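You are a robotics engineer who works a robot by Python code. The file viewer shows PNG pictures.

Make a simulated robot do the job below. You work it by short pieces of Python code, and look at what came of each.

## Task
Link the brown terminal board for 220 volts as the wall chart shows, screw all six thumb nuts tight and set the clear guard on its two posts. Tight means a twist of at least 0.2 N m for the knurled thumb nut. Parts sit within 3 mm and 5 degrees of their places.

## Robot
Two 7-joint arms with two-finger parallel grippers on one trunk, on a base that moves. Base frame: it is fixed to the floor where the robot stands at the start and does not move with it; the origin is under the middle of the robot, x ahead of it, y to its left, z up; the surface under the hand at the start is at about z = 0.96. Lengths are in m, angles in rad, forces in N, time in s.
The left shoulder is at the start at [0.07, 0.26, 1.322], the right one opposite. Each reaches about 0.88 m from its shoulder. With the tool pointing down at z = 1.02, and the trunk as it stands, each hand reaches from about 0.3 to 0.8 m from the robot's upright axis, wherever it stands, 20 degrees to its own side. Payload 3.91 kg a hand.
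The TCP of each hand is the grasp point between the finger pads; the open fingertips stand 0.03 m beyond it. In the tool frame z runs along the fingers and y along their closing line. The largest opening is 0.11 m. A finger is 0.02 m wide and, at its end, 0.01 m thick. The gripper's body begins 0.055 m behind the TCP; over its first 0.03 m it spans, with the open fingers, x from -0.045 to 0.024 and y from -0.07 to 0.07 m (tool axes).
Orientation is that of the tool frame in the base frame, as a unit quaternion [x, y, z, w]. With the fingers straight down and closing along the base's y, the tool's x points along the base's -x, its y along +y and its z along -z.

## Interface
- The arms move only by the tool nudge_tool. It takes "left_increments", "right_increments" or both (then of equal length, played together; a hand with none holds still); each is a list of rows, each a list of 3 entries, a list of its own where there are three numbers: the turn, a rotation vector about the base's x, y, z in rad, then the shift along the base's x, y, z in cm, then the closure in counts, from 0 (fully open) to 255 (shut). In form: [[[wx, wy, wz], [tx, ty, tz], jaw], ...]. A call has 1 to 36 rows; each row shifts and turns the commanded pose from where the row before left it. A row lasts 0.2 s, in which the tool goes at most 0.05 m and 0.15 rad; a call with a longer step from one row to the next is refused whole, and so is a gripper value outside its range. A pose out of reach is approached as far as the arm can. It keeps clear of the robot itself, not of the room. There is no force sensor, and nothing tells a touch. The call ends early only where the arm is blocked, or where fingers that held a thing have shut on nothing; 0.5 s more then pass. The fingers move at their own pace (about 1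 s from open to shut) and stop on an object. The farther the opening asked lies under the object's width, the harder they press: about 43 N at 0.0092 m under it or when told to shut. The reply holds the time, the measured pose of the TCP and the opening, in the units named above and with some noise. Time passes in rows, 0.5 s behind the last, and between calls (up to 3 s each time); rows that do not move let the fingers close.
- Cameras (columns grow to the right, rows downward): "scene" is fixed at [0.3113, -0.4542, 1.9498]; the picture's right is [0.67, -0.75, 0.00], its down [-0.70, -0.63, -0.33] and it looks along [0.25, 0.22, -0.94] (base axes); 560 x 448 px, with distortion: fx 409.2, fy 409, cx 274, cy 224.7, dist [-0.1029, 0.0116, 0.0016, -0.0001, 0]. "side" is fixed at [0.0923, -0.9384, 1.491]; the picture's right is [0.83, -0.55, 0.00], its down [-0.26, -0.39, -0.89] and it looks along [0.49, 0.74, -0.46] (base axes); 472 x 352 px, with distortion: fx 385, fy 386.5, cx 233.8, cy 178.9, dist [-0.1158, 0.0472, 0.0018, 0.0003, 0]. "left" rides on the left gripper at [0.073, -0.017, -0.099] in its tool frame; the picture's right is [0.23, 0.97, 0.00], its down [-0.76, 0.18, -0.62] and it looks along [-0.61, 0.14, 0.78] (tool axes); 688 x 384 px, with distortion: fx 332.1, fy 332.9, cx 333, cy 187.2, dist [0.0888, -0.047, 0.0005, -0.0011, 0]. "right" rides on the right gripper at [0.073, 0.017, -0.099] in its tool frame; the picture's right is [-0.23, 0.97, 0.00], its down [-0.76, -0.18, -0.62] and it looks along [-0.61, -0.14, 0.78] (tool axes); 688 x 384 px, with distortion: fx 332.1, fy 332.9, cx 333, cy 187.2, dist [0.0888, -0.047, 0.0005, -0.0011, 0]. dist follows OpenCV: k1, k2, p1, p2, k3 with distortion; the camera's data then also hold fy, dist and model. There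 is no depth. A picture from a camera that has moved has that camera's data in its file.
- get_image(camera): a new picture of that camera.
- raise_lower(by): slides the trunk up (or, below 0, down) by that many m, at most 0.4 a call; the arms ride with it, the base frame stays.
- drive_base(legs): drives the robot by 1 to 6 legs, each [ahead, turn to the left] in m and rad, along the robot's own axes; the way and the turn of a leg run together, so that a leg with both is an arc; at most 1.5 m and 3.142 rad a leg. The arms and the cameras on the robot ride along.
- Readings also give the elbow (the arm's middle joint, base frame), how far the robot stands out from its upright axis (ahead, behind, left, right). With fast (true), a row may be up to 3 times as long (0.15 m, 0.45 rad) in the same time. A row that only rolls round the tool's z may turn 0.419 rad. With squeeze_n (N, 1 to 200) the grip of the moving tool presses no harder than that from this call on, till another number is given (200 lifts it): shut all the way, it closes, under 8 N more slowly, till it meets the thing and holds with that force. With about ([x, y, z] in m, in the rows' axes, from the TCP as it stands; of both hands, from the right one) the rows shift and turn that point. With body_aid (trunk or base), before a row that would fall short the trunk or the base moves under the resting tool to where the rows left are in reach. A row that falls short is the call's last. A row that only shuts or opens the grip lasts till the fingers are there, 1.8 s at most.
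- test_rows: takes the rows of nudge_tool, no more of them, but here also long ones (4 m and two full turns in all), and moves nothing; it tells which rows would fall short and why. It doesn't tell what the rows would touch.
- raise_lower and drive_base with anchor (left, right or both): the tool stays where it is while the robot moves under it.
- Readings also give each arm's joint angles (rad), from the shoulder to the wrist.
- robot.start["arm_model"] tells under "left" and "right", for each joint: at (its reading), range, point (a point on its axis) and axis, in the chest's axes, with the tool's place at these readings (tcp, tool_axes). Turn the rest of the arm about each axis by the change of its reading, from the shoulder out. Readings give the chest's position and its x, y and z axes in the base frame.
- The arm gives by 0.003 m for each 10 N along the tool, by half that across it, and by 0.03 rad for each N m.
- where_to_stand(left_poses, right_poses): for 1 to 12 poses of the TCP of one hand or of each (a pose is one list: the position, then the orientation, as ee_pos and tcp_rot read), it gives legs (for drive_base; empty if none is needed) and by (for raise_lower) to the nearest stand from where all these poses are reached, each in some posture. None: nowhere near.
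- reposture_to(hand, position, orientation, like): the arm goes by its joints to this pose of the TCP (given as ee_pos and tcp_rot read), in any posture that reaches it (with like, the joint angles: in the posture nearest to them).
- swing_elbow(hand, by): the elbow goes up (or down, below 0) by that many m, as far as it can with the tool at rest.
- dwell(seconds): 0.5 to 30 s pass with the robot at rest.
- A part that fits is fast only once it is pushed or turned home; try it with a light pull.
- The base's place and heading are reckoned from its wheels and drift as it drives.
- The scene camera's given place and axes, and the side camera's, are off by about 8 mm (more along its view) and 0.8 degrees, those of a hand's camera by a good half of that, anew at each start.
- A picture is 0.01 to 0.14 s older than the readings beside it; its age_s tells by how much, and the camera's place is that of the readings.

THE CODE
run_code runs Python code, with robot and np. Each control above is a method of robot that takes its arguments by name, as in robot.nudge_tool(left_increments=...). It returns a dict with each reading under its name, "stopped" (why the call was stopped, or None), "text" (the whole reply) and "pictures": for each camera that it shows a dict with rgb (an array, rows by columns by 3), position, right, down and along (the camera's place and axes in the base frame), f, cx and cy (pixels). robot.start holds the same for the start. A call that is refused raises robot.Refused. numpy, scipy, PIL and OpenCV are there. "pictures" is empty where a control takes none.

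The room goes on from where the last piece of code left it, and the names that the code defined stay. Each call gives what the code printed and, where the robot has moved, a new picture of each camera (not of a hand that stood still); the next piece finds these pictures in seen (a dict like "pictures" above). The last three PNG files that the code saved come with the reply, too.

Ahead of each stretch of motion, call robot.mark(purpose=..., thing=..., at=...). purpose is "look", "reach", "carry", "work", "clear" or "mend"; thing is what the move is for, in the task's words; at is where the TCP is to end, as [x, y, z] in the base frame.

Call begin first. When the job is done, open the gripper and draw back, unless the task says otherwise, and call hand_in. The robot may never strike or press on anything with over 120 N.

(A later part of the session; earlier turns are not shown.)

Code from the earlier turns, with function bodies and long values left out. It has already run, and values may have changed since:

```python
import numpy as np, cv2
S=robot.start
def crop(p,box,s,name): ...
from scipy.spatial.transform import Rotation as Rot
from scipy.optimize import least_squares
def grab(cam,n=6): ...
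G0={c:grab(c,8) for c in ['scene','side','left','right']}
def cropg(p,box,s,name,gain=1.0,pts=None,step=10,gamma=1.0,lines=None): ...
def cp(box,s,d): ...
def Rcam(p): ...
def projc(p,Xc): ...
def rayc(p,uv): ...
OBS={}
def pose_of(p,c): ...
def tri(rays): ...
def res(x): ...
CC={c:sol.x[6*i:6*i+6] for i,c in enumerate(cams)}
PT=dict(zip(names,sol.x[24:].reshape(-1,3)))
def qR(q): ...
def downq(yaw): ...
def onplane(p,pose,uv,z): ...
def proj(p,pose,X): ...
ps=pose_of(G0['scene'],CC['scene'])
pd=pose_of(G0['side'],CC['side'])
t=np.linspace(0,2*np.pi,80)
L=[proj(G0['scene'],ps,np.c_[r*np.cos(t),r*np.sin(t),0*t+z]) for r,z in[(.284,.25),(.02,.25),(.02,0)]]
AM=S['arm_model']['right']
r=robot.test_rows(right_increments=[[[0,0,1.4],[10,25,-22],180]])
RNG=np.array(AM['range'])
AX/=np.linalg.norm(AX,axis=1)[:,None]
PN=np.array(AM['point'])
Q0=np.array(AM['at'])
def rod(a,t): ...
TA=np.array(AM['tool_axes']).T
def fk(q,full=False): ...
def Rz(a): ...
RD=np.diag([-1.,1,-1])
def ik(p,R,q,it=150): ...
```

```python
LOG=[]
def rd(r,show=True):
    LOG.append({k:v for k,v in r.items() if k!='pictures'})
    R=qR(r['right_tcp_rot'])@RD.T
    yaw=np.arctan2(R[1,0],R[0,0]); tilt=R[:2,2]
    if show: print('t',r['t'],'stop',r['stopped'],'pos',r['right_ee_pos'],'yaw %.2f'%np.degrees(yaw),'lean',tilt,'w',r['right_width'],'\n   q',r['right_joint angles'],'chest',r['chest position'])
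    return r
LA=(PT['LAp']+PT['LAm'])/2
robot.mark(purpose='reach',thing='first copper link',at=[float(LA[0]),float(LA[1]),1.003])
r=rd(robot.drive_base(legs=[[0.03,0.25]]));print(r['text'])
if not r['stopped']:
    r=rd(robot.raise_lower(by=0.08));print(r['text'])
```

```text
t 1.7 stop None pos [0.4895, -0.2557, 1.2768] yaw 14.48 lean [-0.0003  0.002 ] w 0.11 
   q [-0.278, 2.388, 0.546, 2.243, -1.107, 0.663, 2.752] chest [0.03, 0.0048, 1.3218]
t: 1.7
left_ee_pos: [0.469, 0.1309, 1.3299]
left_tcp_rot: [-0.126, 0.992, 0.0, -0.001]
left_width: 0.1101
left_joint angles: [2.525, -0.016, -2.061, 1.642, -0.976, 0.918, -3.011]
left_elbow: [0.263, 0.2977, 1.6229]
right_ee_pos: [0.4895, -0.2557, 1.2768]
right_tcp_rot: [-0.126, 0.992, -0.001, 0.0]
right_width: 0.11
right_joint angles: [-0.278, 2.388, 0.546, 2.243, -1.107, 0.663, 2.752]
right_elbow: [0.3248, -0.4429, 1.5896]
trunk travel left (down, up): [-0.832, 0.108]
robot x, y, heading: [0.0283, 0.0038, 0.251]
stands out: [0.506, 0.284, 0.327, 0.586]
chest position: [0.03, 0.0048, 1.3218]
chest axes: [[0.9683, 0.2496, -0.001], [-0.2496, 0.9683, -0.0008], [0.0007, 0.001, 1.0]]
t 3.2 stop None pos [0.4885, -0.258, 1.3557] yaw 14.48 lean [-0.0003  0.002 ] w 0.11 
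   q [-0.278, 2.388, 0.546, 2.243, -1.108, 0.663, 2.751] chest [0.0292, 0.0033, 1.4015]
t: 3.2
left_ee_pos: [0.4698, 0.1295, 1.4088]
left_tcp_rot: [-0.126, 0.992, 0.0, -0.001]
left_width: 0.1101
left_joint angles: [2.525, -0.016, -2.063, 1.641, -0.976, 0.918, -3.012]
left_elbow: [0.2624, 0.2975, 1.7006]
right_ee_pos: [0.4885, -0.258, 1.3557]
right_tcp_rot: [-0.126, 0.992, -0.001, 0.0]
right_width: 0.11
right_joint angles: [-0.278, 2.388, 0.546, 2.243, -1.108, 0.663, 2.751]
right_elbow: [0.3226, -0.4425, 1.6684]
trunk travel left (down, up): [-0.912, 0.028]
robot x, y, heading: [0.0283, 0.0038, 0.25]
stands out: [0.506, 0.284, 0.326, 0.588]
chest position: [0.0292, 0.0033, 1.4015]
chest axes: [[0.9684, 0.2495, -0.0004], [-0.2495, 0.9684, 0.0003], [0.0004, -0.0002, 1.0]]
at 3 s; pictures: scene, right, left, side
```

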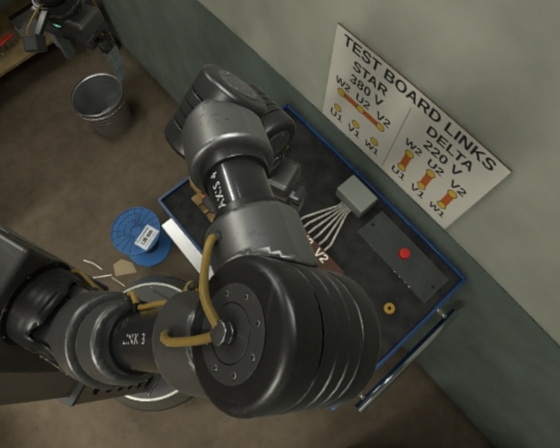

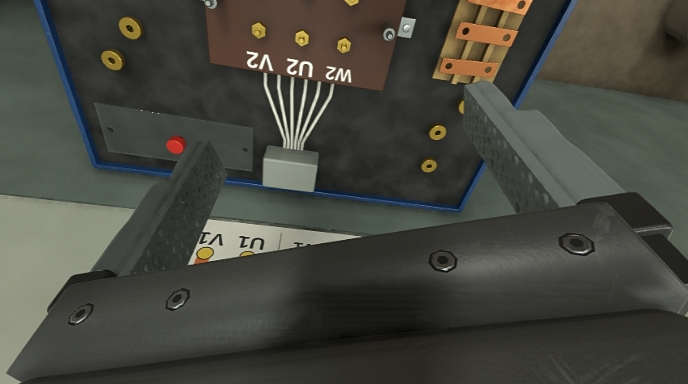

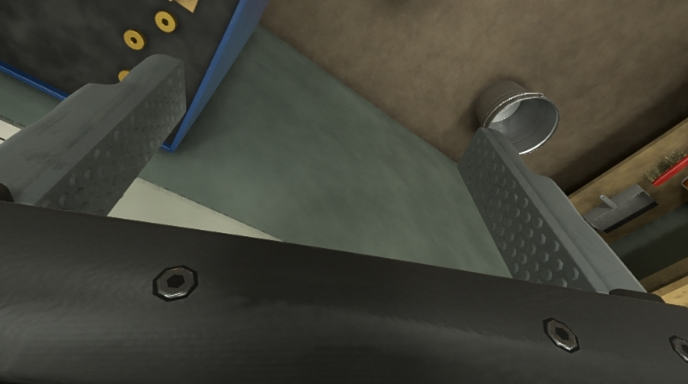

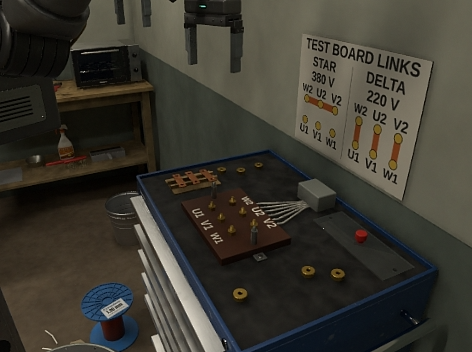

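```python
VIEWS={}
def snap(name,n=8):
    p=grab('right',n);p['rd']=LOG[-1];p['cmd']=None if CMD is None else (CMD['p'].copy(),CMD['yaw']);VIEWS[name]=p;return p
CMD=None
G0['right']['rd']={k:v for k,v in S.items() if k!='pictures'}
p=snap('v1')
print(p['position'],p['right'],p['down'],p['along'])
Rt=qR(LOG[-1]['right_tcp_rot']);print(Rt.T@(p['position']-LOG[-1]['right_ee_pos']),(Rt.T@Rcam(p)).T)
tgt=np.r_[LA[:2],1.11]
d=tgt-np.array(LOG[-1]['right_ee_pos'])
print(robot.test_rows(right_increments=[[[0,0,float(np.radians(79.5-14.4))],list(map(float,d*100)),180]])['text'])
q,e=ik(Rz(-.252)@(tgt-[.03,.004,1.4015]),Rz(-.252+np.radians(79.5))@RD,[1.5,.8,-1.8,1.5,-1,0,1]);print(q,e)
q0=np.array(LOG[-1]['right_joint angles'])
for s in np.linspace(0,1,9):
    pp,RR,pts=fk(q0+(q-q0)*s);print((Rz(.252)@pp+[.03,.004,1.4015]),(Rz(.252)@RR)[:,2],Rz(.252)@pts[3]+[.03,.004,1.4015])
for nm,a,b in [('chart tl',(339,24),(303,34)),('chart tr',(511,172),(433,61)),('chart br',(445,228),(402,200))]:
    print(nm,tri([(ps[0],ps[1]@rayc(G0['scene'],a)[0]),(pd[0],pd[1]@rayc(G0['side'],b)[0])]))
```

```text
[ 0.4122 -0.2588  1.455 ] [-0.023   0.9997  0.0005] [0.7824 0.0178 0.6226] [ 0.6224  0.0147 -0.7826]
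[ 0.0741  0.0181 -0.0993] [[-0.2276  0.9737 -0.0025]
 [-0.7618 -0.1796 -0.6224]
 [-0.6065 -0.1398  0.7827]]
right hand would fall short: row 1 (row 1: joint 1, 2 at its end (1 is at the shoulder); short by 0.087 m and 0.297 rad; another posture of the arm reaches the last pose; with body_aid the robot looks for a place from which the rows are in reach)
[ 1.8459  0.3893 -2.0891  2.1482 -1.0906 -0.0007  2.1268] 2.2990918205116745e-16
[ 0.4882 -0.2572  1.3564] [-0.0001 -0.0013 -1.    ] [ 0.325  -0.4436  1.6704]
[ 0.4892 -0.3292  1.3307] [ 0.0656  0.1839 -0.9808] [ 0.2729 -0.5276  1.6103]
[ 0.4849 -0.3488  1.2724] [ 0.0843  0.3763 -0.9226] [ 0.2533 -0.5792  1.5206]
[ 0.4859 -0.3101  1.2082] [ 0.0399  0.5426 -0.8391] [ 0.2744 -0.5923  1.4263]
[ 0.486  -0.2295  1.1613] [-0.067   0.639  -0.7663] [ 0.3308 -0.5672  1.3538]
[ 0.4753 -0.1383  1.1364] [-0.1995  0.6291 -0.7513] [ 0.4061 -0.5105  1.3225]
[ 0.457  -0.0685  1.122 ] [-0.2818  0.5008 -0.8184] [ 0.4776 -0.4326  1.3395]
[ 0.4521 -0.04    1.1091] [-0.2286  0.2752 -0.9338] [ 0.5243 -0.3451  1.3989]
[ 0.4857 -0.0549  1.11  ] [-0.  0. -1.] [ 0.5319 -0.2579  1.4848]
chart tl [ 0.8421 -0.1325  1.356 ]
chart tr [ 0.7873 -0.5444  1.3597]
chart br [ 0.7884 -0.5446  1.0613]
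at 3 s; pictures: scene, side
```

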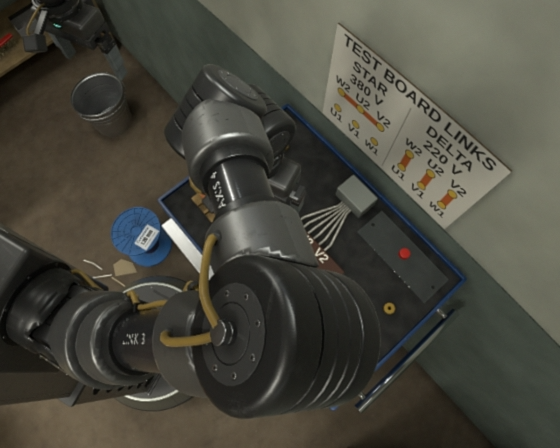

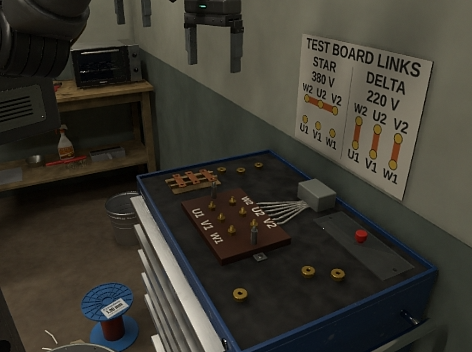

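```python
tgt=np.array([.486,-.055,1.13]);yaw=np.radians(79.5)
r=rd(robot.reposture_to(hand='right',position=tgt.tolist(),orientation=downq(yaw).tolist(),like=[1.9,.39,-2.09,2.16,-1.09,0.03,2.13]))
CMD={'p':tgt.copy(),'yaw':yaw,'jaw':0}
p=snap('v2')
cropg(p,(0,0,688,300),2.3,'a.png',step=50)
```

```text
Traceback (most recent call last):
  File "code12", line 3, in <module>
    r=rd(robot.reposture_to(hand='right',position=tgt.tolist(),orientation=downq(yaw).tolist(),like=[1.9,.39,-2.09,2.16,-1.09,0.03,2.13]))
         ~~~~~~~~~~~~~~~~~~^^^^^^^^^^^^^^^^^^^^^^^^^^^^^^^^^^^^^^^^^^^^^^^^^^^^^^^^^^^^^^^^^^^^^^^^^^^^^^^^^^^^^^^^^^^^^^^^^^^^^^^^^^^^^^
Refused: it found no way there; nothing moved
at 3 s; pictures: scene, side
```

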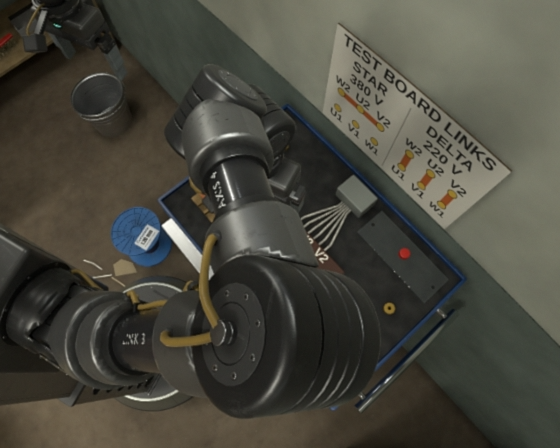

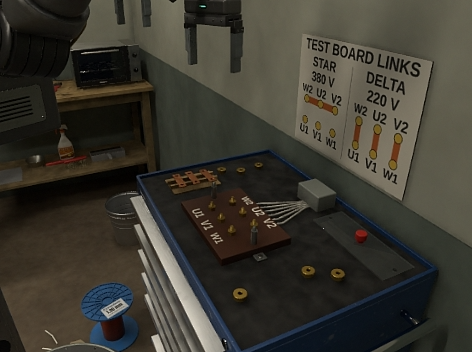

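```python
ok=False
for tg in [[.486,-.055,1.10],[.486,-.08,1.11],[.486,-.12,1.12],[.49,-.16,1.14],[.49,-.22,1.15],[.49,-.28,1.15]]:
    tgt=np.array(tg)
    q,e=ik(Rz(-.252)@(tgt-[.03,.004,1.4015]),Rz(-.252+yaw)@RD,[1.5,.8,-1.8,1.5,-1,0,1])
    try:
        r=rd(robot.reposture_to(hand='right',position=tgt.tolist(),orientation=downq(yaw).tolist(),like=q.tolist()));ok=True;break
    except robot.Refused as ex: print(tg,q,ex)
if ok:
    CMD={'p':tgt.copy(),'yaw':yaw,'jaw':0}
    p=snap('v2')
    cropg(p,(0,0,688,300),2.3,'a.png',step=50)
```

```text
[0.486, -0.055, 1.1] [ 1.8189  0.3884 -2.0914  2.1359 -1.0914 -0.0229  2.1162] it found no way there; nothing moved
[0.486, -0.08, 1.11] [ 1.8493  0.4587 -2.0995  2.19   -1.1009 -0.0196  2.0947] it found no way there; nothing moved
[0.486, -0.12, 1.12] [ 1.8852  0.575  -2.1157  2.2571 -1.1209 -0.0204  2.0399] it found no way there; nothing moved
t 8.1 stop None pos [0.4906, -0.1598, 1.14] yaw 79.77 lean [-0.0013  0.0015] w 0.11 
   q [1.923, 0.712, -2.079, 2.299, -1.197, 0.021, 1.955] chest [0.0291, 0.0043, 1.4018]
at 8 s; pictures: scene, right, side, a.png
```

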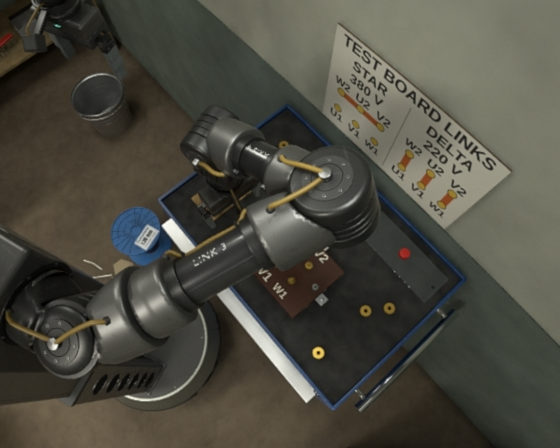

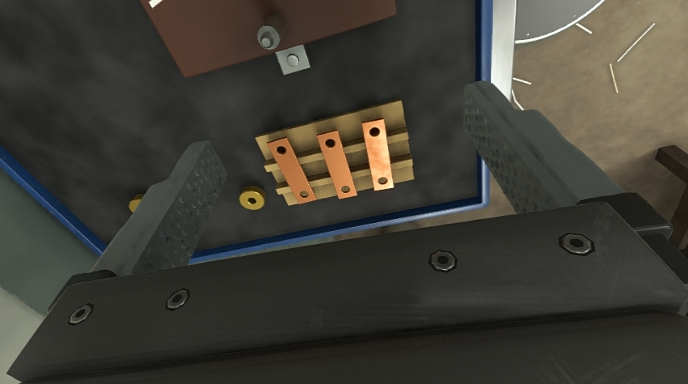

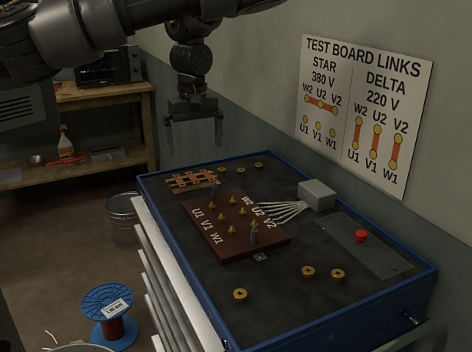

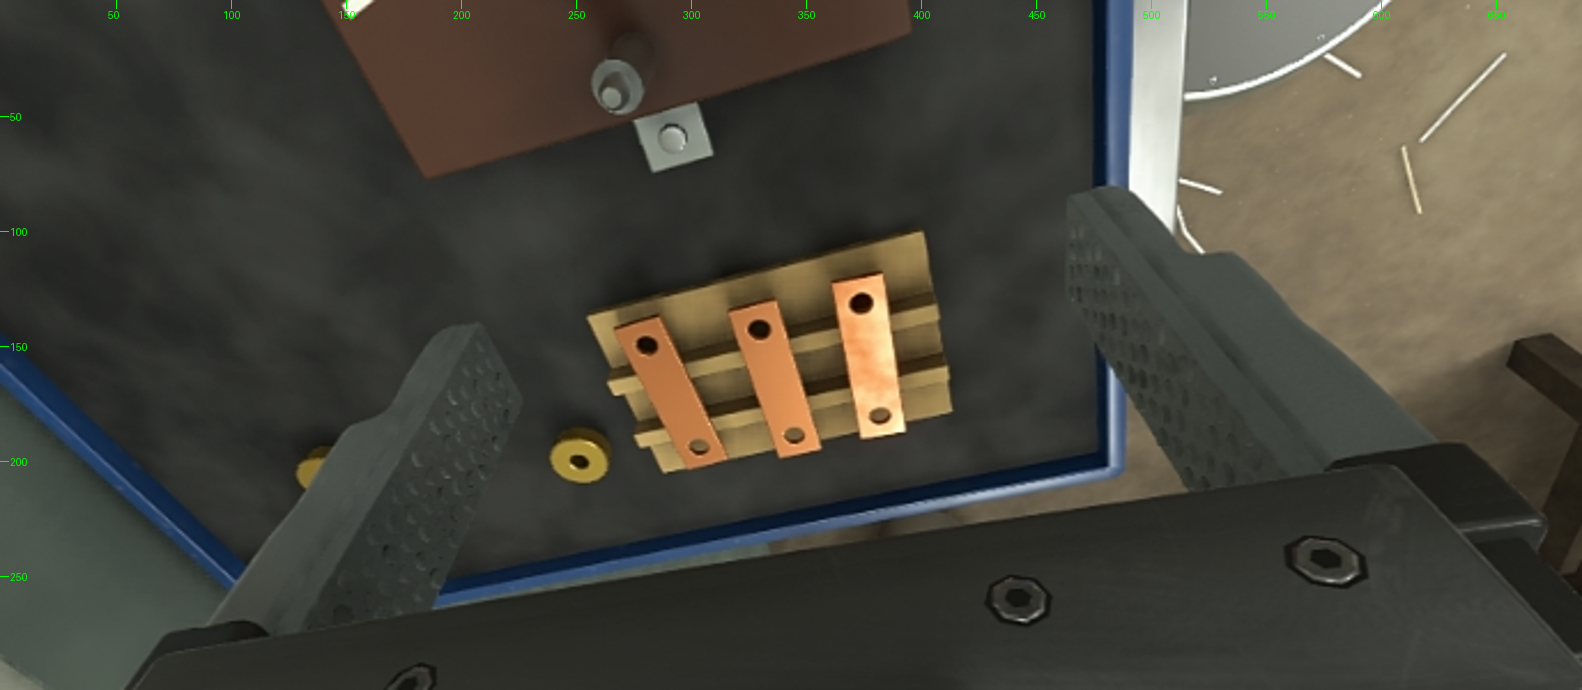

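```python
def jaw_of(w): return float(np.clip(255*(1-w/0.11),0,255))
CMD['R']=Rz(CMD['yaw'])
def ease(n):
    s=np.arange(1,n+1)/n
    return 0.35*s+0.65*(.5-.5*np.cos(np.pi*s))
def seg(st,p=None,yaw=None,jaw=None,n=None,via=None,v=.15,w=.6,jawfrac=1.0):
    """list of (p,yaw,jaw) states from state st; via = Bezier control points"""
    p0,y0,j0=st
    p=p0 if p is None else np.array(p,float); yaw=y0 if yaw is None else yaw; jaw=j0 if jaw is None else jaw
    C=[p0]+[np.array(c,float) for c in (via or [])]+[p]
    from math import comb
    tt=np.linspace(0,1,400);m=len(C)-1
    B=sum(comb(m,i)*(tt**i*(1-tt)**(m-i))[:,None]*C[i] for i in range(m+1))
    Ls=np.r_[0,np.cumsum(np.linalg.norm(np.diff(B,axis=0),axis=1))]
    if n is None: n=int(max(2,np.ceil(Ls[-1]/min(v*.2,.036)),np.ceil(abs(yaw-y0)/min(w*.2,.108))))
    out=[]
    for i,s in enumerate(ease(n)):
        pp=p0.copy() if Ls[-1]<1e-9 else np.array([np.interp(s*Ls[-1],Ls,B[:,k]) for k in range(3)])
        out.append((pp,y0+(yaw-y0)*s,j0+(jaw-j0)*min(1,(i+1)/n/jawfrac)))
    return out
def cur(): return (CMD['p'].copy(),CMD['yaw'],CMD['jaw'])
def rows_of(states):
    p,y,j=cur();rows=[]
    for pp,yy,jj in states:
        rows.append([[0.,0.,float(yy-y)],[float(a) for a in (pp-p)*100],float(jj)]);p,y=pp,yy
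    return rows
def play(states,show=True,**kw):
    r=robot.nudge_tool(right_increments=rows_of(states),**kw)
    CMD['p'],CMD['yaw'],CMD['jaw']=states[-1][0].copy(),states[-1][1],states[-1][2]
    rd(r,show);LOG[-1]['cmd']=cur()
    if show: print('   cmd',CMD['p'],'%.2f'%np.degrees(CMD['yaw']),CMD['jaw'],' err mm',((np.array(r['right_ee_pos'])-CMD['p'])*1000).round(1))
    if r['stopped']: print(r['text'])
    return r
pz=pose_of(p,CC['right']*0)
print(onplane(p,pz,np.array([[861,302],[880,415]])/2.3-.5,.980),onplane(p,pose_of(p,CC['right']),np.array([[861,302],[880,415]])/2.3-.5,.9807))
st=seg(cur(),[.4857,-.055,1.05],jaw=jaw_of(.030),via=[[.486,-.07,1.11]],v=.12,jawfrac=.8)
print(robot.test_rows(right_increments=rows_of(st))['text'])
r=play(st)
p=snap('v3')
cropg(p,(130,0,530,250),4,'a.png',step=20)
```

```text
[[ 0.4864 -0.0826  0.98  ]
 [ 0.4967 -0.0282  0.98  ]] [[ 0.4892 -0.0858  0.9807]
 [ 0.4995 -0.0311  0.9807]]
every row is in reach
t 9.8 stop None pos [0.4849, -0.0529, 1.0494] yaw 79.29 lean [-0.0041  0.0018] w 0.0296 
   q [1.665, 0.384, -2.077, 2.059, -1.112, -0.14, 2.061] chest [0.029, 0.0036, 1.4025]
   cmd [ 0.4857 -0.055   1.05  ] 79.50 185.45454545454547  err mm [-0.8  2.1 -0.6]
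at 10 s; pictures: scene, right, side, a.png
```

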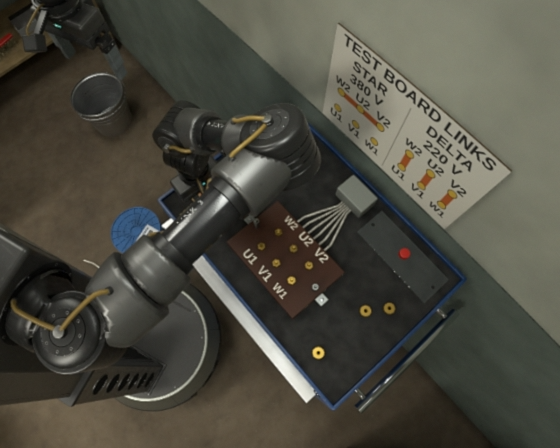

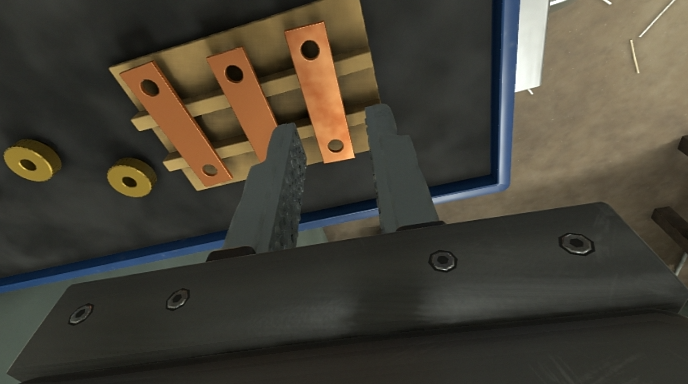

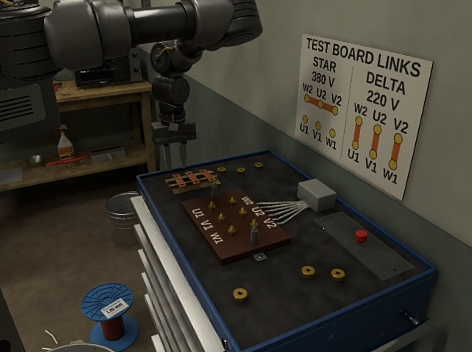

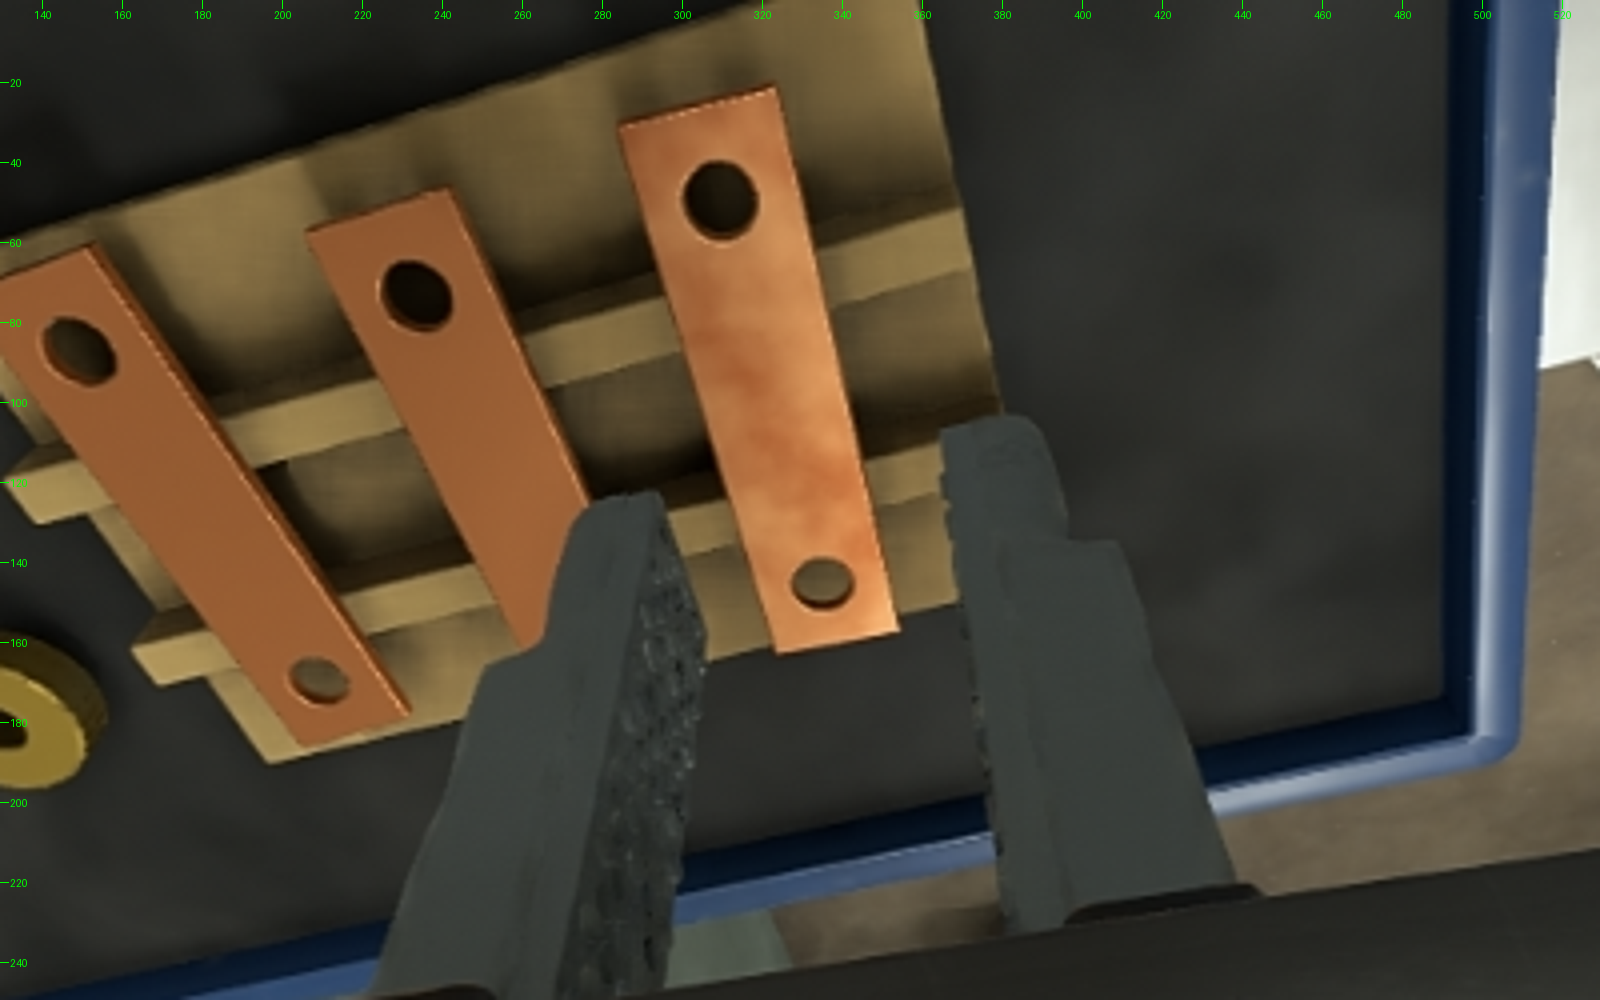

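```python
cropg(VIEWS['v1'],(80,0,340,190),6,'a.png',step=20)
cropg(VIEWS['v1'],(320,0,560,190),6,'b.png',step=20)
cropg(VIEWS['v2'],(170,0,430,220),6,'c.png',step=20)
```

```text
at 10 s; pictures: a.png, b.png, c.png
```

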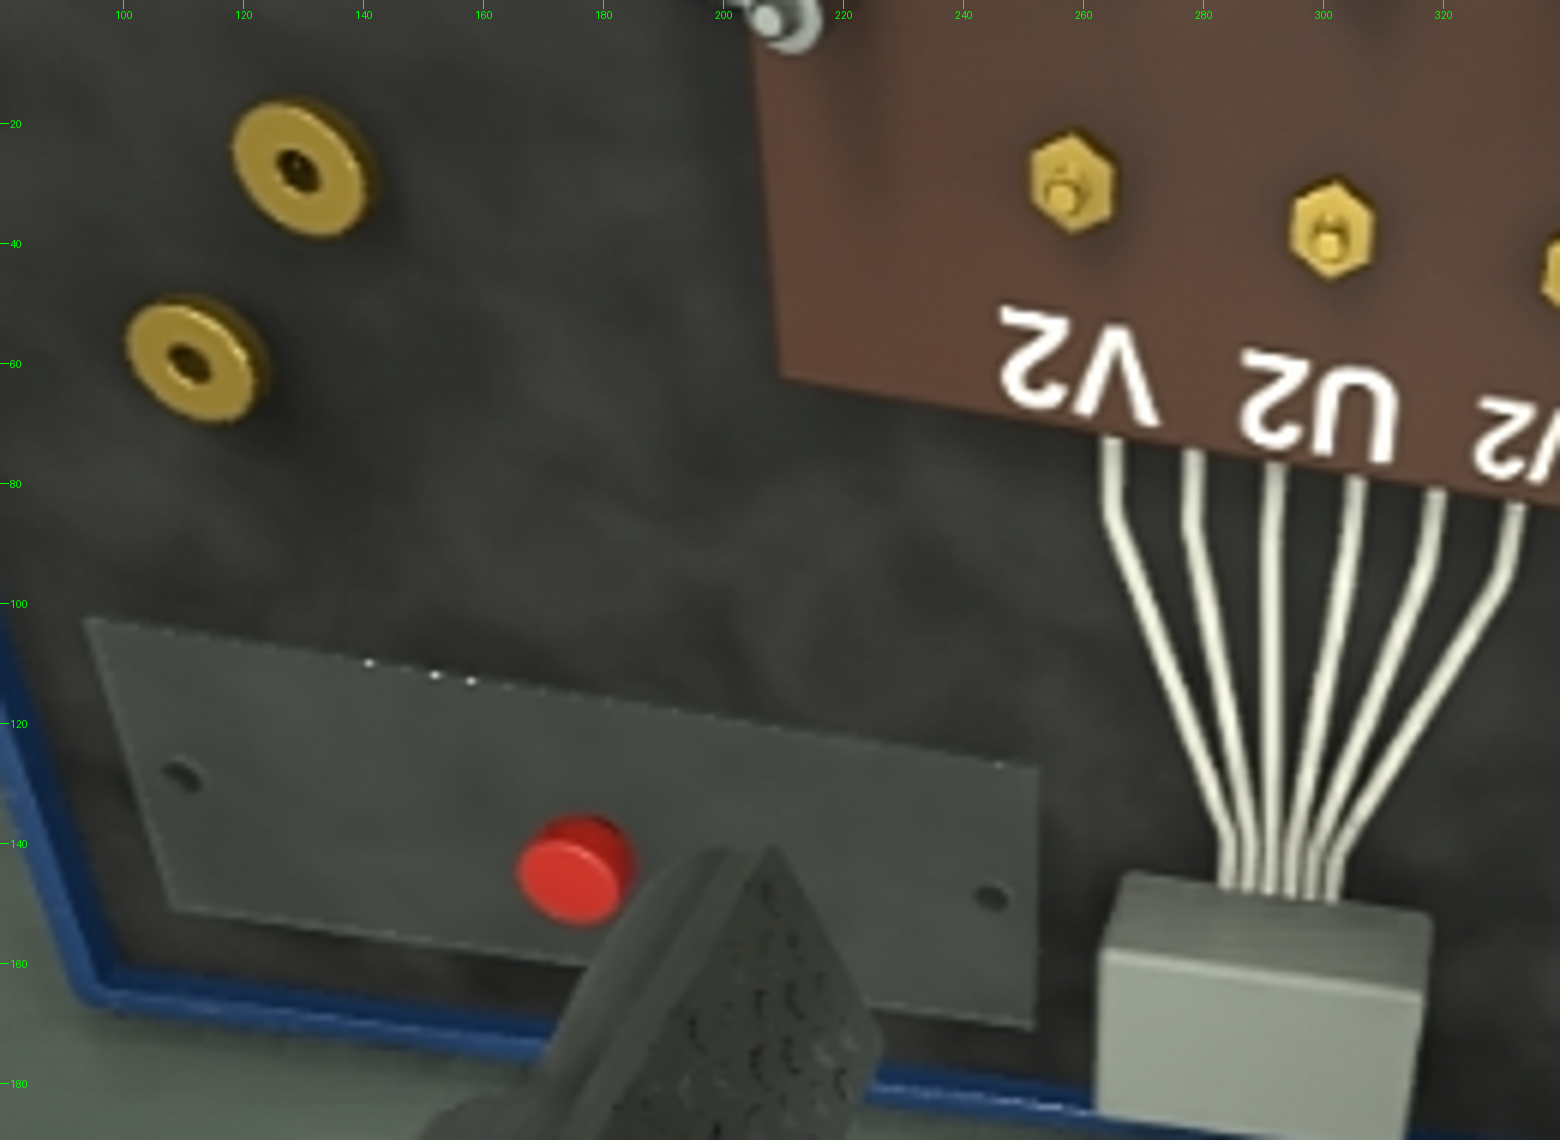

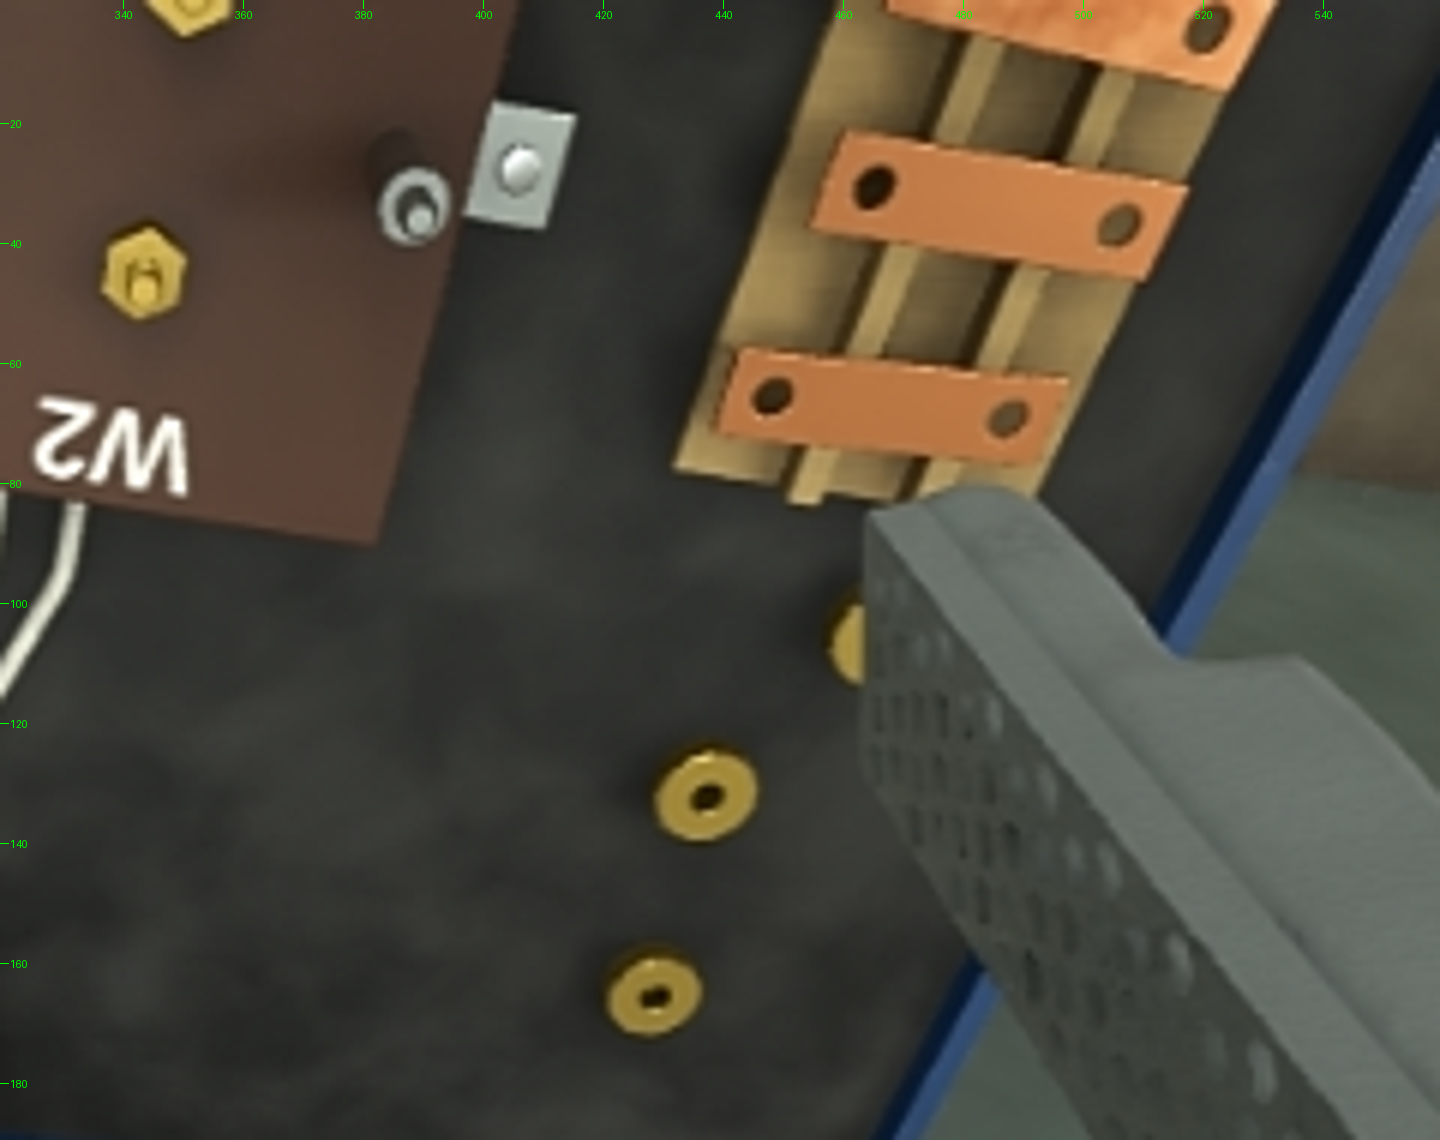

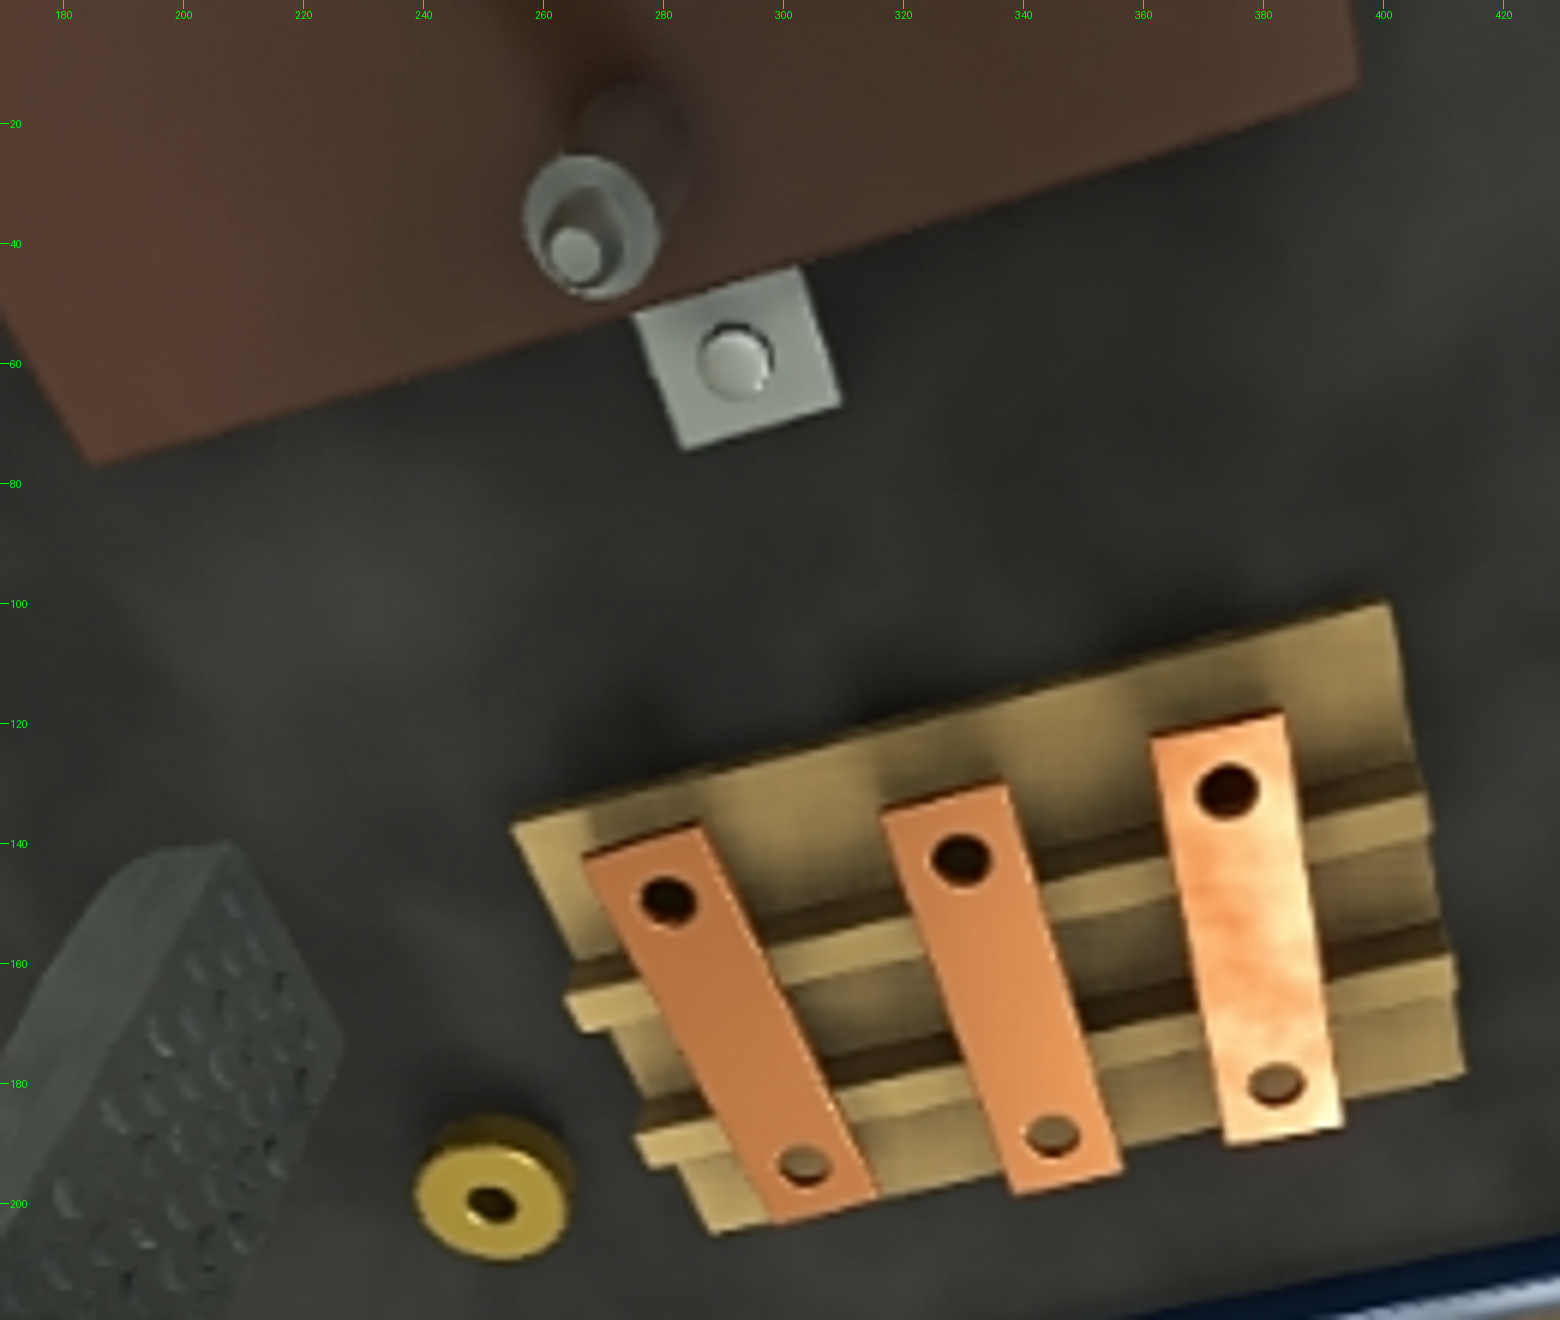

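```python
VIEWS['v0']=G0['right'];OBS['v0']=OBS['right']
for c in ['scene','side','left']: VIEWS[c]=G0[c]
OBS['v1']={**cp((80,0),6,dict(N4=(298,171),N5=(189,364),Gnr=(83,618),Gnl=(1040,768),Gfl=(1034,1028),Gfr=(171,909),Gm=(181,777),Gp=(991,898),K=(570,884),Bfr=(780,377),V2=(1061,197),U2=(1328,245),V2h=(1072,184),U2h=(1332,230),PR=(767,19))),
 **cp((320,0),6,dict(W2=(144,290),W2h=(144,274),PL=(420,219),PLs=(414,206),BrL=(520,169),Bfl=(376,546),LAp=(1207,28),LBm=(875,187),LBp=(1120,225),LCm=(772,396),LCp=(1009,418),N2=(707,797),N3=(655,997),Tfr=(672,469)))}
OBS['v2']=cp((170,0),6,dict(Bfl=(92,468),Bnl=(1361,85),PL=(575,254),PLs=(591,228),BrL=(734,364),Tfr=(510,826),Tnr=(1390,602),Tnl=(1466,1072),Tfl=(713,1235),LAm=(1227,791),LAp=(1277,1085),LBm=(962,861),LBp=(1053,1137),LCm=(669,902),LCp=(805,1166),N1=(492,1205)))
OBS['v3']=cp((130,0),4,dict(LAm=(721,201),LAp=(823,584),LBm=(416,297),LCm=(79,352),LCp=(319,681),Tfl=(268,766),N1=(0,732)))
_r=np.array([-.2276,.9737,0]);_r/=np.linalg.norm(_r);_h=np.array([_r[1],-_r[0],0]);_s=.6232;_c=np.sqrt(1-_s*_s)
RM0=np.array([_r,-_c*_h+[0,0,-_s],-_s*_h+[0,0,_c]]).T;PM0=np.array([.0730,.0171,-.0992])
def rv(v):
    t=np.sqrt(v[0]**2+v[1]**2+v[2]**2)
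    return np.eye(3) if t<1e-12 else rod(np.asarray(v)/t,t)
def tcp_read(p):
    if 'tcp' not in p:
        R1=qR(p['rd']['right_tcp_rot']);R2=Rcam(p)@RM0.T
        R=Rot.from_matrix([R1,R2]).mean().as_matrix()
        p['tcp2']=(p['position']-R2@PM0,R2)
        p['tcp']=((np.array(p['rd']['right_ee_pos'])+p['position']-R2@PM0)/2,R)
    return p['tcp']
for v in ['v0','v1','v2','v3']:
    p=VIEWS[v];tcp_read(p);print(v,p['rd']['right_ee_pos'],p['tcp2'][0],Rot.from_matrix(p['tcp2'][1]@qR(p['rd']['right_tcp_rot']).T).as_rotvec())
PAR={};PRI={}
def par(n,v,s=None,m=None):
    PAR[n]=np.atleast_1d(np.array(v,float))
    if s is not None: PRI[n]=(PAR[n].copy() if m is None else np.array(m,float),np.array(s,float))
par('mount',np.zeros(6),[.005]*3+[.003,.003,.008])
par('odo',np.zeros(3),[.004,.004,.008])
for c in ['scene','side']: par('c_'+c,CC[c],[.009]*3+[.005,.005,.015],np.zeros(6))
par('c_left',CC['left'],[.005]*3+[.003,.003,.01],np.zeros(6))
SV=[.001]*3+[.0006]*3
for v in ['v0','v1','v2','v3']: par('c_'+v,np.zeros(6),SV)
par('board',[.5045,-.297,.9802,np.radians(-7.4)])
par('pitch',.0555);par('bdim',[.0836,.1235]);par('hstud',.0235);par('hhex',.010);par('post',[.106,.045,.0357]);par('br',[.136,-.011])
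for k in 'ABC':
    d=PT['L%sp'%k]-PT['L%sm'%k];par('L'+k,[*((PT['L%sp'%k]+PT['L%sm'%k])/2)[:2],np.arctan2(d[1],d[0])])
par('zl',.9807);par('zn',.9766)
for i in range(1,7): par('N%d'%i,PT['N%d'%i][:2])
par('T',[.525,-.0594,.9667,np.radians(-7.4),.069,.045])
par('G',[.707,-.512,.9649,np.radians(-7.9),.045,.119,.0236])
STUD={'U1':(-.5,1),'V1':(-.5,0),'W1':(-.5,-1),'W2':(.5,1),'U2':(.5,0),'V2':(.5,-1)}
def pl(o,yaw,x,y,z):
    c,s=np.cos(yaw),np.sin(yaw);return np.array([o[0]+c*x-s*y,o[1]+s*x+c*y,z])
def bpt(P,x,y,z): b=P['board'];return pl(b,b[3],x,y,b[2]+z)
sg={'n':-1,'f':1,'l':1,'r':-1,'L':1,'R':-1,'p':1,'m':-1}
def point(P,n):
    if n[:2] in STUD:
        a,b=STUD[n[:2]];return bpt(P,a*P['pitch'][0],b*P['pitch'][0],P['hhex' if n[2:]=='h' else 'hstud'][0])
    if n[:2]=='Br': return bpt(P,0,sg[n[2]]*P['br'][0],P['br'][1])
    if n[0]=='B': return bpt(P,sg[n[1]]*P['bdim'][0],sg[n[2]]*P['bdim'][1],0)
    if n[0]=='P': return bpt(P,0,sg[n[1]]*P['post'][0],P['post'][2 if n[2:]=='s' else 1])
    if n[0]=='L': L=P[n[:2]];return pl(L,L[2],sg[n[2]]*P['pitch'][0]/2,0,P['zl'][0])
    if n[0]=='N': return np.r_[P[n],P['zn']]
    if n[0]=='T': T=P['T'];return pl(T,T[3],sg[n[1]]*T[4],sg[n[2]]*T[5],T[2])
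    G=P['G']
    if n=='K': return pl(G,0,0,0,G[2]+G[6])
    if len(n)==2: return pl(G,G[3],0,sg[n[1]]*P['post'][0],G[2])
    return pl(G,G[3],sg[n[1]]*G[4],sg[n[2]]*G[5],G[2])
def mount(P): m=P['mount'];return PM0+RM0@m[3:],RM0@rv(m[:3])
def tcp_pose(P,v):
    o,R=tcp_read(VIEWS[v]);c=P['c_'+v];o=o+c[3:];R=rv(c[:3])@R
    if v=='v0': Z=Rz(P['odo'][2]);o=Z@o+[P['odo'][0],P['odo'][1],0];R=Z@R
    return o,R
def cam_pose(P,v):
    if VIEWS[v]['cam']!='right':
        c=VIEWS[v]['cam'];o,R=pose_of(G0[c],P['c_'+c]);Z=Rz(P['odo'][2]);return Z@o+[P['odo'][0],P['odo'][1],0],Z@R
    o,R=tcp_pose(P,v);pm,Rm=mount(P);return o+R@pm,R@Rm
FING=[((.01,.055,.03),(463.7,83.7)),((-.01,.055,.03),(462.7,129.5)),((.01,-.055,.03),(208.2,139.3)),((-.01,-.055,.03),(227.3,173.6)),
      ((.01,.0148,.03),(364.3,106.5)),((.01,-.0148,.03),(294.7,121.7)),((-.01,-.0148,.03),(307.0,160))]
def res_points(P,views=None):
    out=[];X={}
    for v in (views or OBS):
        if v not in VIEWS or v not in OBS: continue
        for n in OBS[v]:
            if n not in X: X[n]=point(P,n)
        out.append(((proj(VIEWS[v],cam_pose(P,v),np.array([X[n] for n in OBS[v]]))-np.array(list(OBS[v].values())))/.25).ravel())
    out.append(((proj(G0['right'],mount(P),np.array([f[0] for f in FING]))-np.array([f[1] for f in FING]))/.8).ravel())
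    return np.concatenate(out)
def solve(fun,keys,loss='soft_l1',verbose=True,max_nfev=40):
    idx=np.cumsum([0]+[len(PAR[k]) for k in keys])
    def mk(x):
        P=dict(PAR)
        for i,k in enumerate(keys):P[k]=x[idx[i]:idx[i+1]]
        return P
    def f(x):
        P=mk(x);return np.concatenate([fun(P)]+[(P[k]-PRI[k][0])/PRI[k][1] for k in keys if k in PRI])
    s=least_squares(f,np.concatenate([PAR[k] for k in keys]),loss=loss,f_scale=1.5,x_scale=.001,max_nfev=max_nfev)
    PAR.update({k:v.copy() for k,v in mk(s.x).items()})
    sd=np.sqrt(np.diag(np.linalg.pinv(s.jac.T@s.jac)))
    SD={k:sd[idx[i]:idx[i+1]] for i,k in enumerate(keys)}
    if verbose:
        print('rms',np.sqrt(np.mean(s.fun**2)),len(s.fun))
        for k in keys:
            if verbose is True or k in verbose: print(k,(PAR[k]*1000).round(2),'+-',(SD[k]*1000).round(2))
    return s,SD
s,SD=solve(res_points,list(PAR))
print(proj(G0['right'],mount(PAR),np.array([f[0] for f in FING]))-np.array([f[1] for f in FING]))
print(tcp_pose(PAR,'v3')[0])
```

```text
v0 [0.3775, -0.367, 1.2763] [ 0.3783 -0.3668  1.2768] [-0.0022  0.0001 -0.    ]
v1 [0.4885, -0.258, 1.3557] [ 0.4871 -0.2571  1.3557] [ 0.0024  0.0011 -0.    ]
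v2 [0.4906, -0.1598, 1.14] [ 0.4916 -0.1596  1.1407] [-0.001  -0.0008 -0.0025]
v3 [0.4849, -0.0529, 1.0494] [ 0.4849 -0.0535  1.0489] [ 0.0022 -0.0008 -0.0004]
rms 0.7466420596411041 405
mount [-0.96 -4.38 -4.51  0.39  1.22  0.2 ] +- [1.27 1.74 1.84 0.29 0.26 0.44]
odo [ 1.67  0.45 -2.67] +- [0.99 1.08 1.27]
c_scene [ -7.36 -13.51   1.37   1.87  -1.76  -3.73] +- [3.13 2.61 2.39 2.66 3.25 1.84]
c_side [-2.71 -1.04 -4.77 -3.46  3.88  7.98] +- [1.39 2.24 1.82 1.91 1.5  2.01]
c_left [-3.88  4.96 -1.    0.5   2.57 18.32] +- [2.7  3.53 2.54 1.71 1.56 1.17]
c_v0 [-1.32  0.07 -0.12 -0.04 -0.04  0.32] +- [1.01 0.89 0.97 0.59 0.58 0.43]
c_v1 [ 0.6   0.28  0.17  0.1   0.68 -0.2 ] +- [0.91 0.89 0.78 0.5  0.54 0.49]
c_v2 [ 0.3  -0.08  0.15 -0.48 -0.35  0.22] +- [0.96 0.91 0.79 0.44 0.44 0.43]
c_v3 [-0.12  0.29 -0.19  0.3  -0.23 -0.33] +- [0.98 0.98 0.89 0.48 0.47 0.53]
board [ 510.24 -295.69  977.57 -131.41] +- [0.61 0.53 1.12 2.41]
pitch [55.87] +- [0.17]
bdim [ 83.99 124.13] +- [0.27 0.35]
hstud [22.49] +- [0.35]
hhex [11.29] +- [0.42]
post [106.8   44.62  35.45] +- [0.29 0.42 0.42]
br [136.82 -12.19] +- [0.39 0.44]
LA [ 492.2   -52.34 1385.3 ] +- [0.52 0.62 3.55]
LB [ 531.82  -56.87 1440.  ] +- [0.56 0.62 3.96]
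LC [ 574.99  -67.61 1490.83] +- [0.63 0.64 3.7 ]
zl [977.42] +- [1.05]
zn [973.27] +- [1.12]
N1 [633.6  -50.13] +- [0.81 0.77]
N2 [679.65 -85.36] +- [0.9  0.79]
N3 [745.2  -85.76] +- [1.07 0.91]
N4 [ 539.36 -526.18] +- [1.08 1.01]
N5 [ 581.86 -565.76] +- [1.2  1.12]
N6 [ 391.09 -503.8 ] +- [0.99 0.99]
T [ 531.86  -56.94  963.35 -130.88   69.65   44.86] +- [0.59 0.66 1.13 2.7  0.22 0.16]
G [ 712.61 -512.53  961.91 -142.82   44.73  119.76   22.91] +- [1.29 1.1  1.25 2.61 0.22 0.36 0.44]
[[-0.0592  0.9776]
 [ 0.063  -0.5823]
 [-0.2093 -0.182 ]
 [-0.0042  0.9806]
 [-1.4431  0.4198]
 [ 0.2943 -0.3577]
 [ 0.7653 -0.7286]]
[ 0.4852 -0.0534  1.0488]
at 10 s; pictures: none, as the robot has not moved
```

```python
def tolocal(o,yaw,X): return (np.atleast_2d(X)-np.r_[o[:2],0])@Rz(yaw)
pz=cam_pose(PAR,'v3');T=PAR['T']
print('rail edges',tolocal(T,T[3],onplane(VIEWS['v3'],pz,list(cp((130,0),4,dict(a=(962,208),b=(972,266),c=(130,650),d=(160,686))).values()),.9754)))
print('link corners',tolocal(PAR['LA'],PAR['LA'][2],onplane(VIEWS['v3'],pz,list(cp((130,0),4,dict(a=(619,127),b=(777,88),c=(900,630),d=(776,655))).values()),.9774)))
r=play(seg(cur(),[.4925,-.0530,1.017],via=[[.4925,-.053,1.035]],n=4))
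p=snap('v4');par('c_v4',np.zeros(6),SV)
def allpts(P,ns): return np.array([point(P,n) for n in ns])
cropg(p,(130,0,530,250),4,'a.png',step=20,pts=proj(p,cam_pose(PAR,'v4'),allpts(PAR,['LAm','LAp','LBm','LBp','LCm','LCp','Tfl','Tnl'])))
```

```text
rail edges [[-0.0697 -0.0188  0.9754]
 [-0.0695 -0.0115  0.9754]
 [ 0.0688  0.0108  0.9754]
 [ 0.0684  0.018   0.9754]]
link corners [[-0.0385 -0.0095  0.9774]
 [-0.0383  0.0098  0.9774]
 [ 0.0385  0.0097  0.9774]
 [ 0.0388 -0.01    0.9774]]
t 11.0 stop None pos [0.4933, -0.0537, 1.0167] yaw 79.13 lean [-0.0028  0.0003] w 0.0296 
   q [1.597, 0.38, -2.096, 1.979, -1.082, -0.18, 1.99] chest [0.0289, 0.0036, 1.4025]
   cmd [ 0.4925 -0.053   1.017 ] 79.50 185.45454545454547  err mm [ 0.8 -0.7 -0.3]
at 11 s; pictures: scene, right, side, a.png
```

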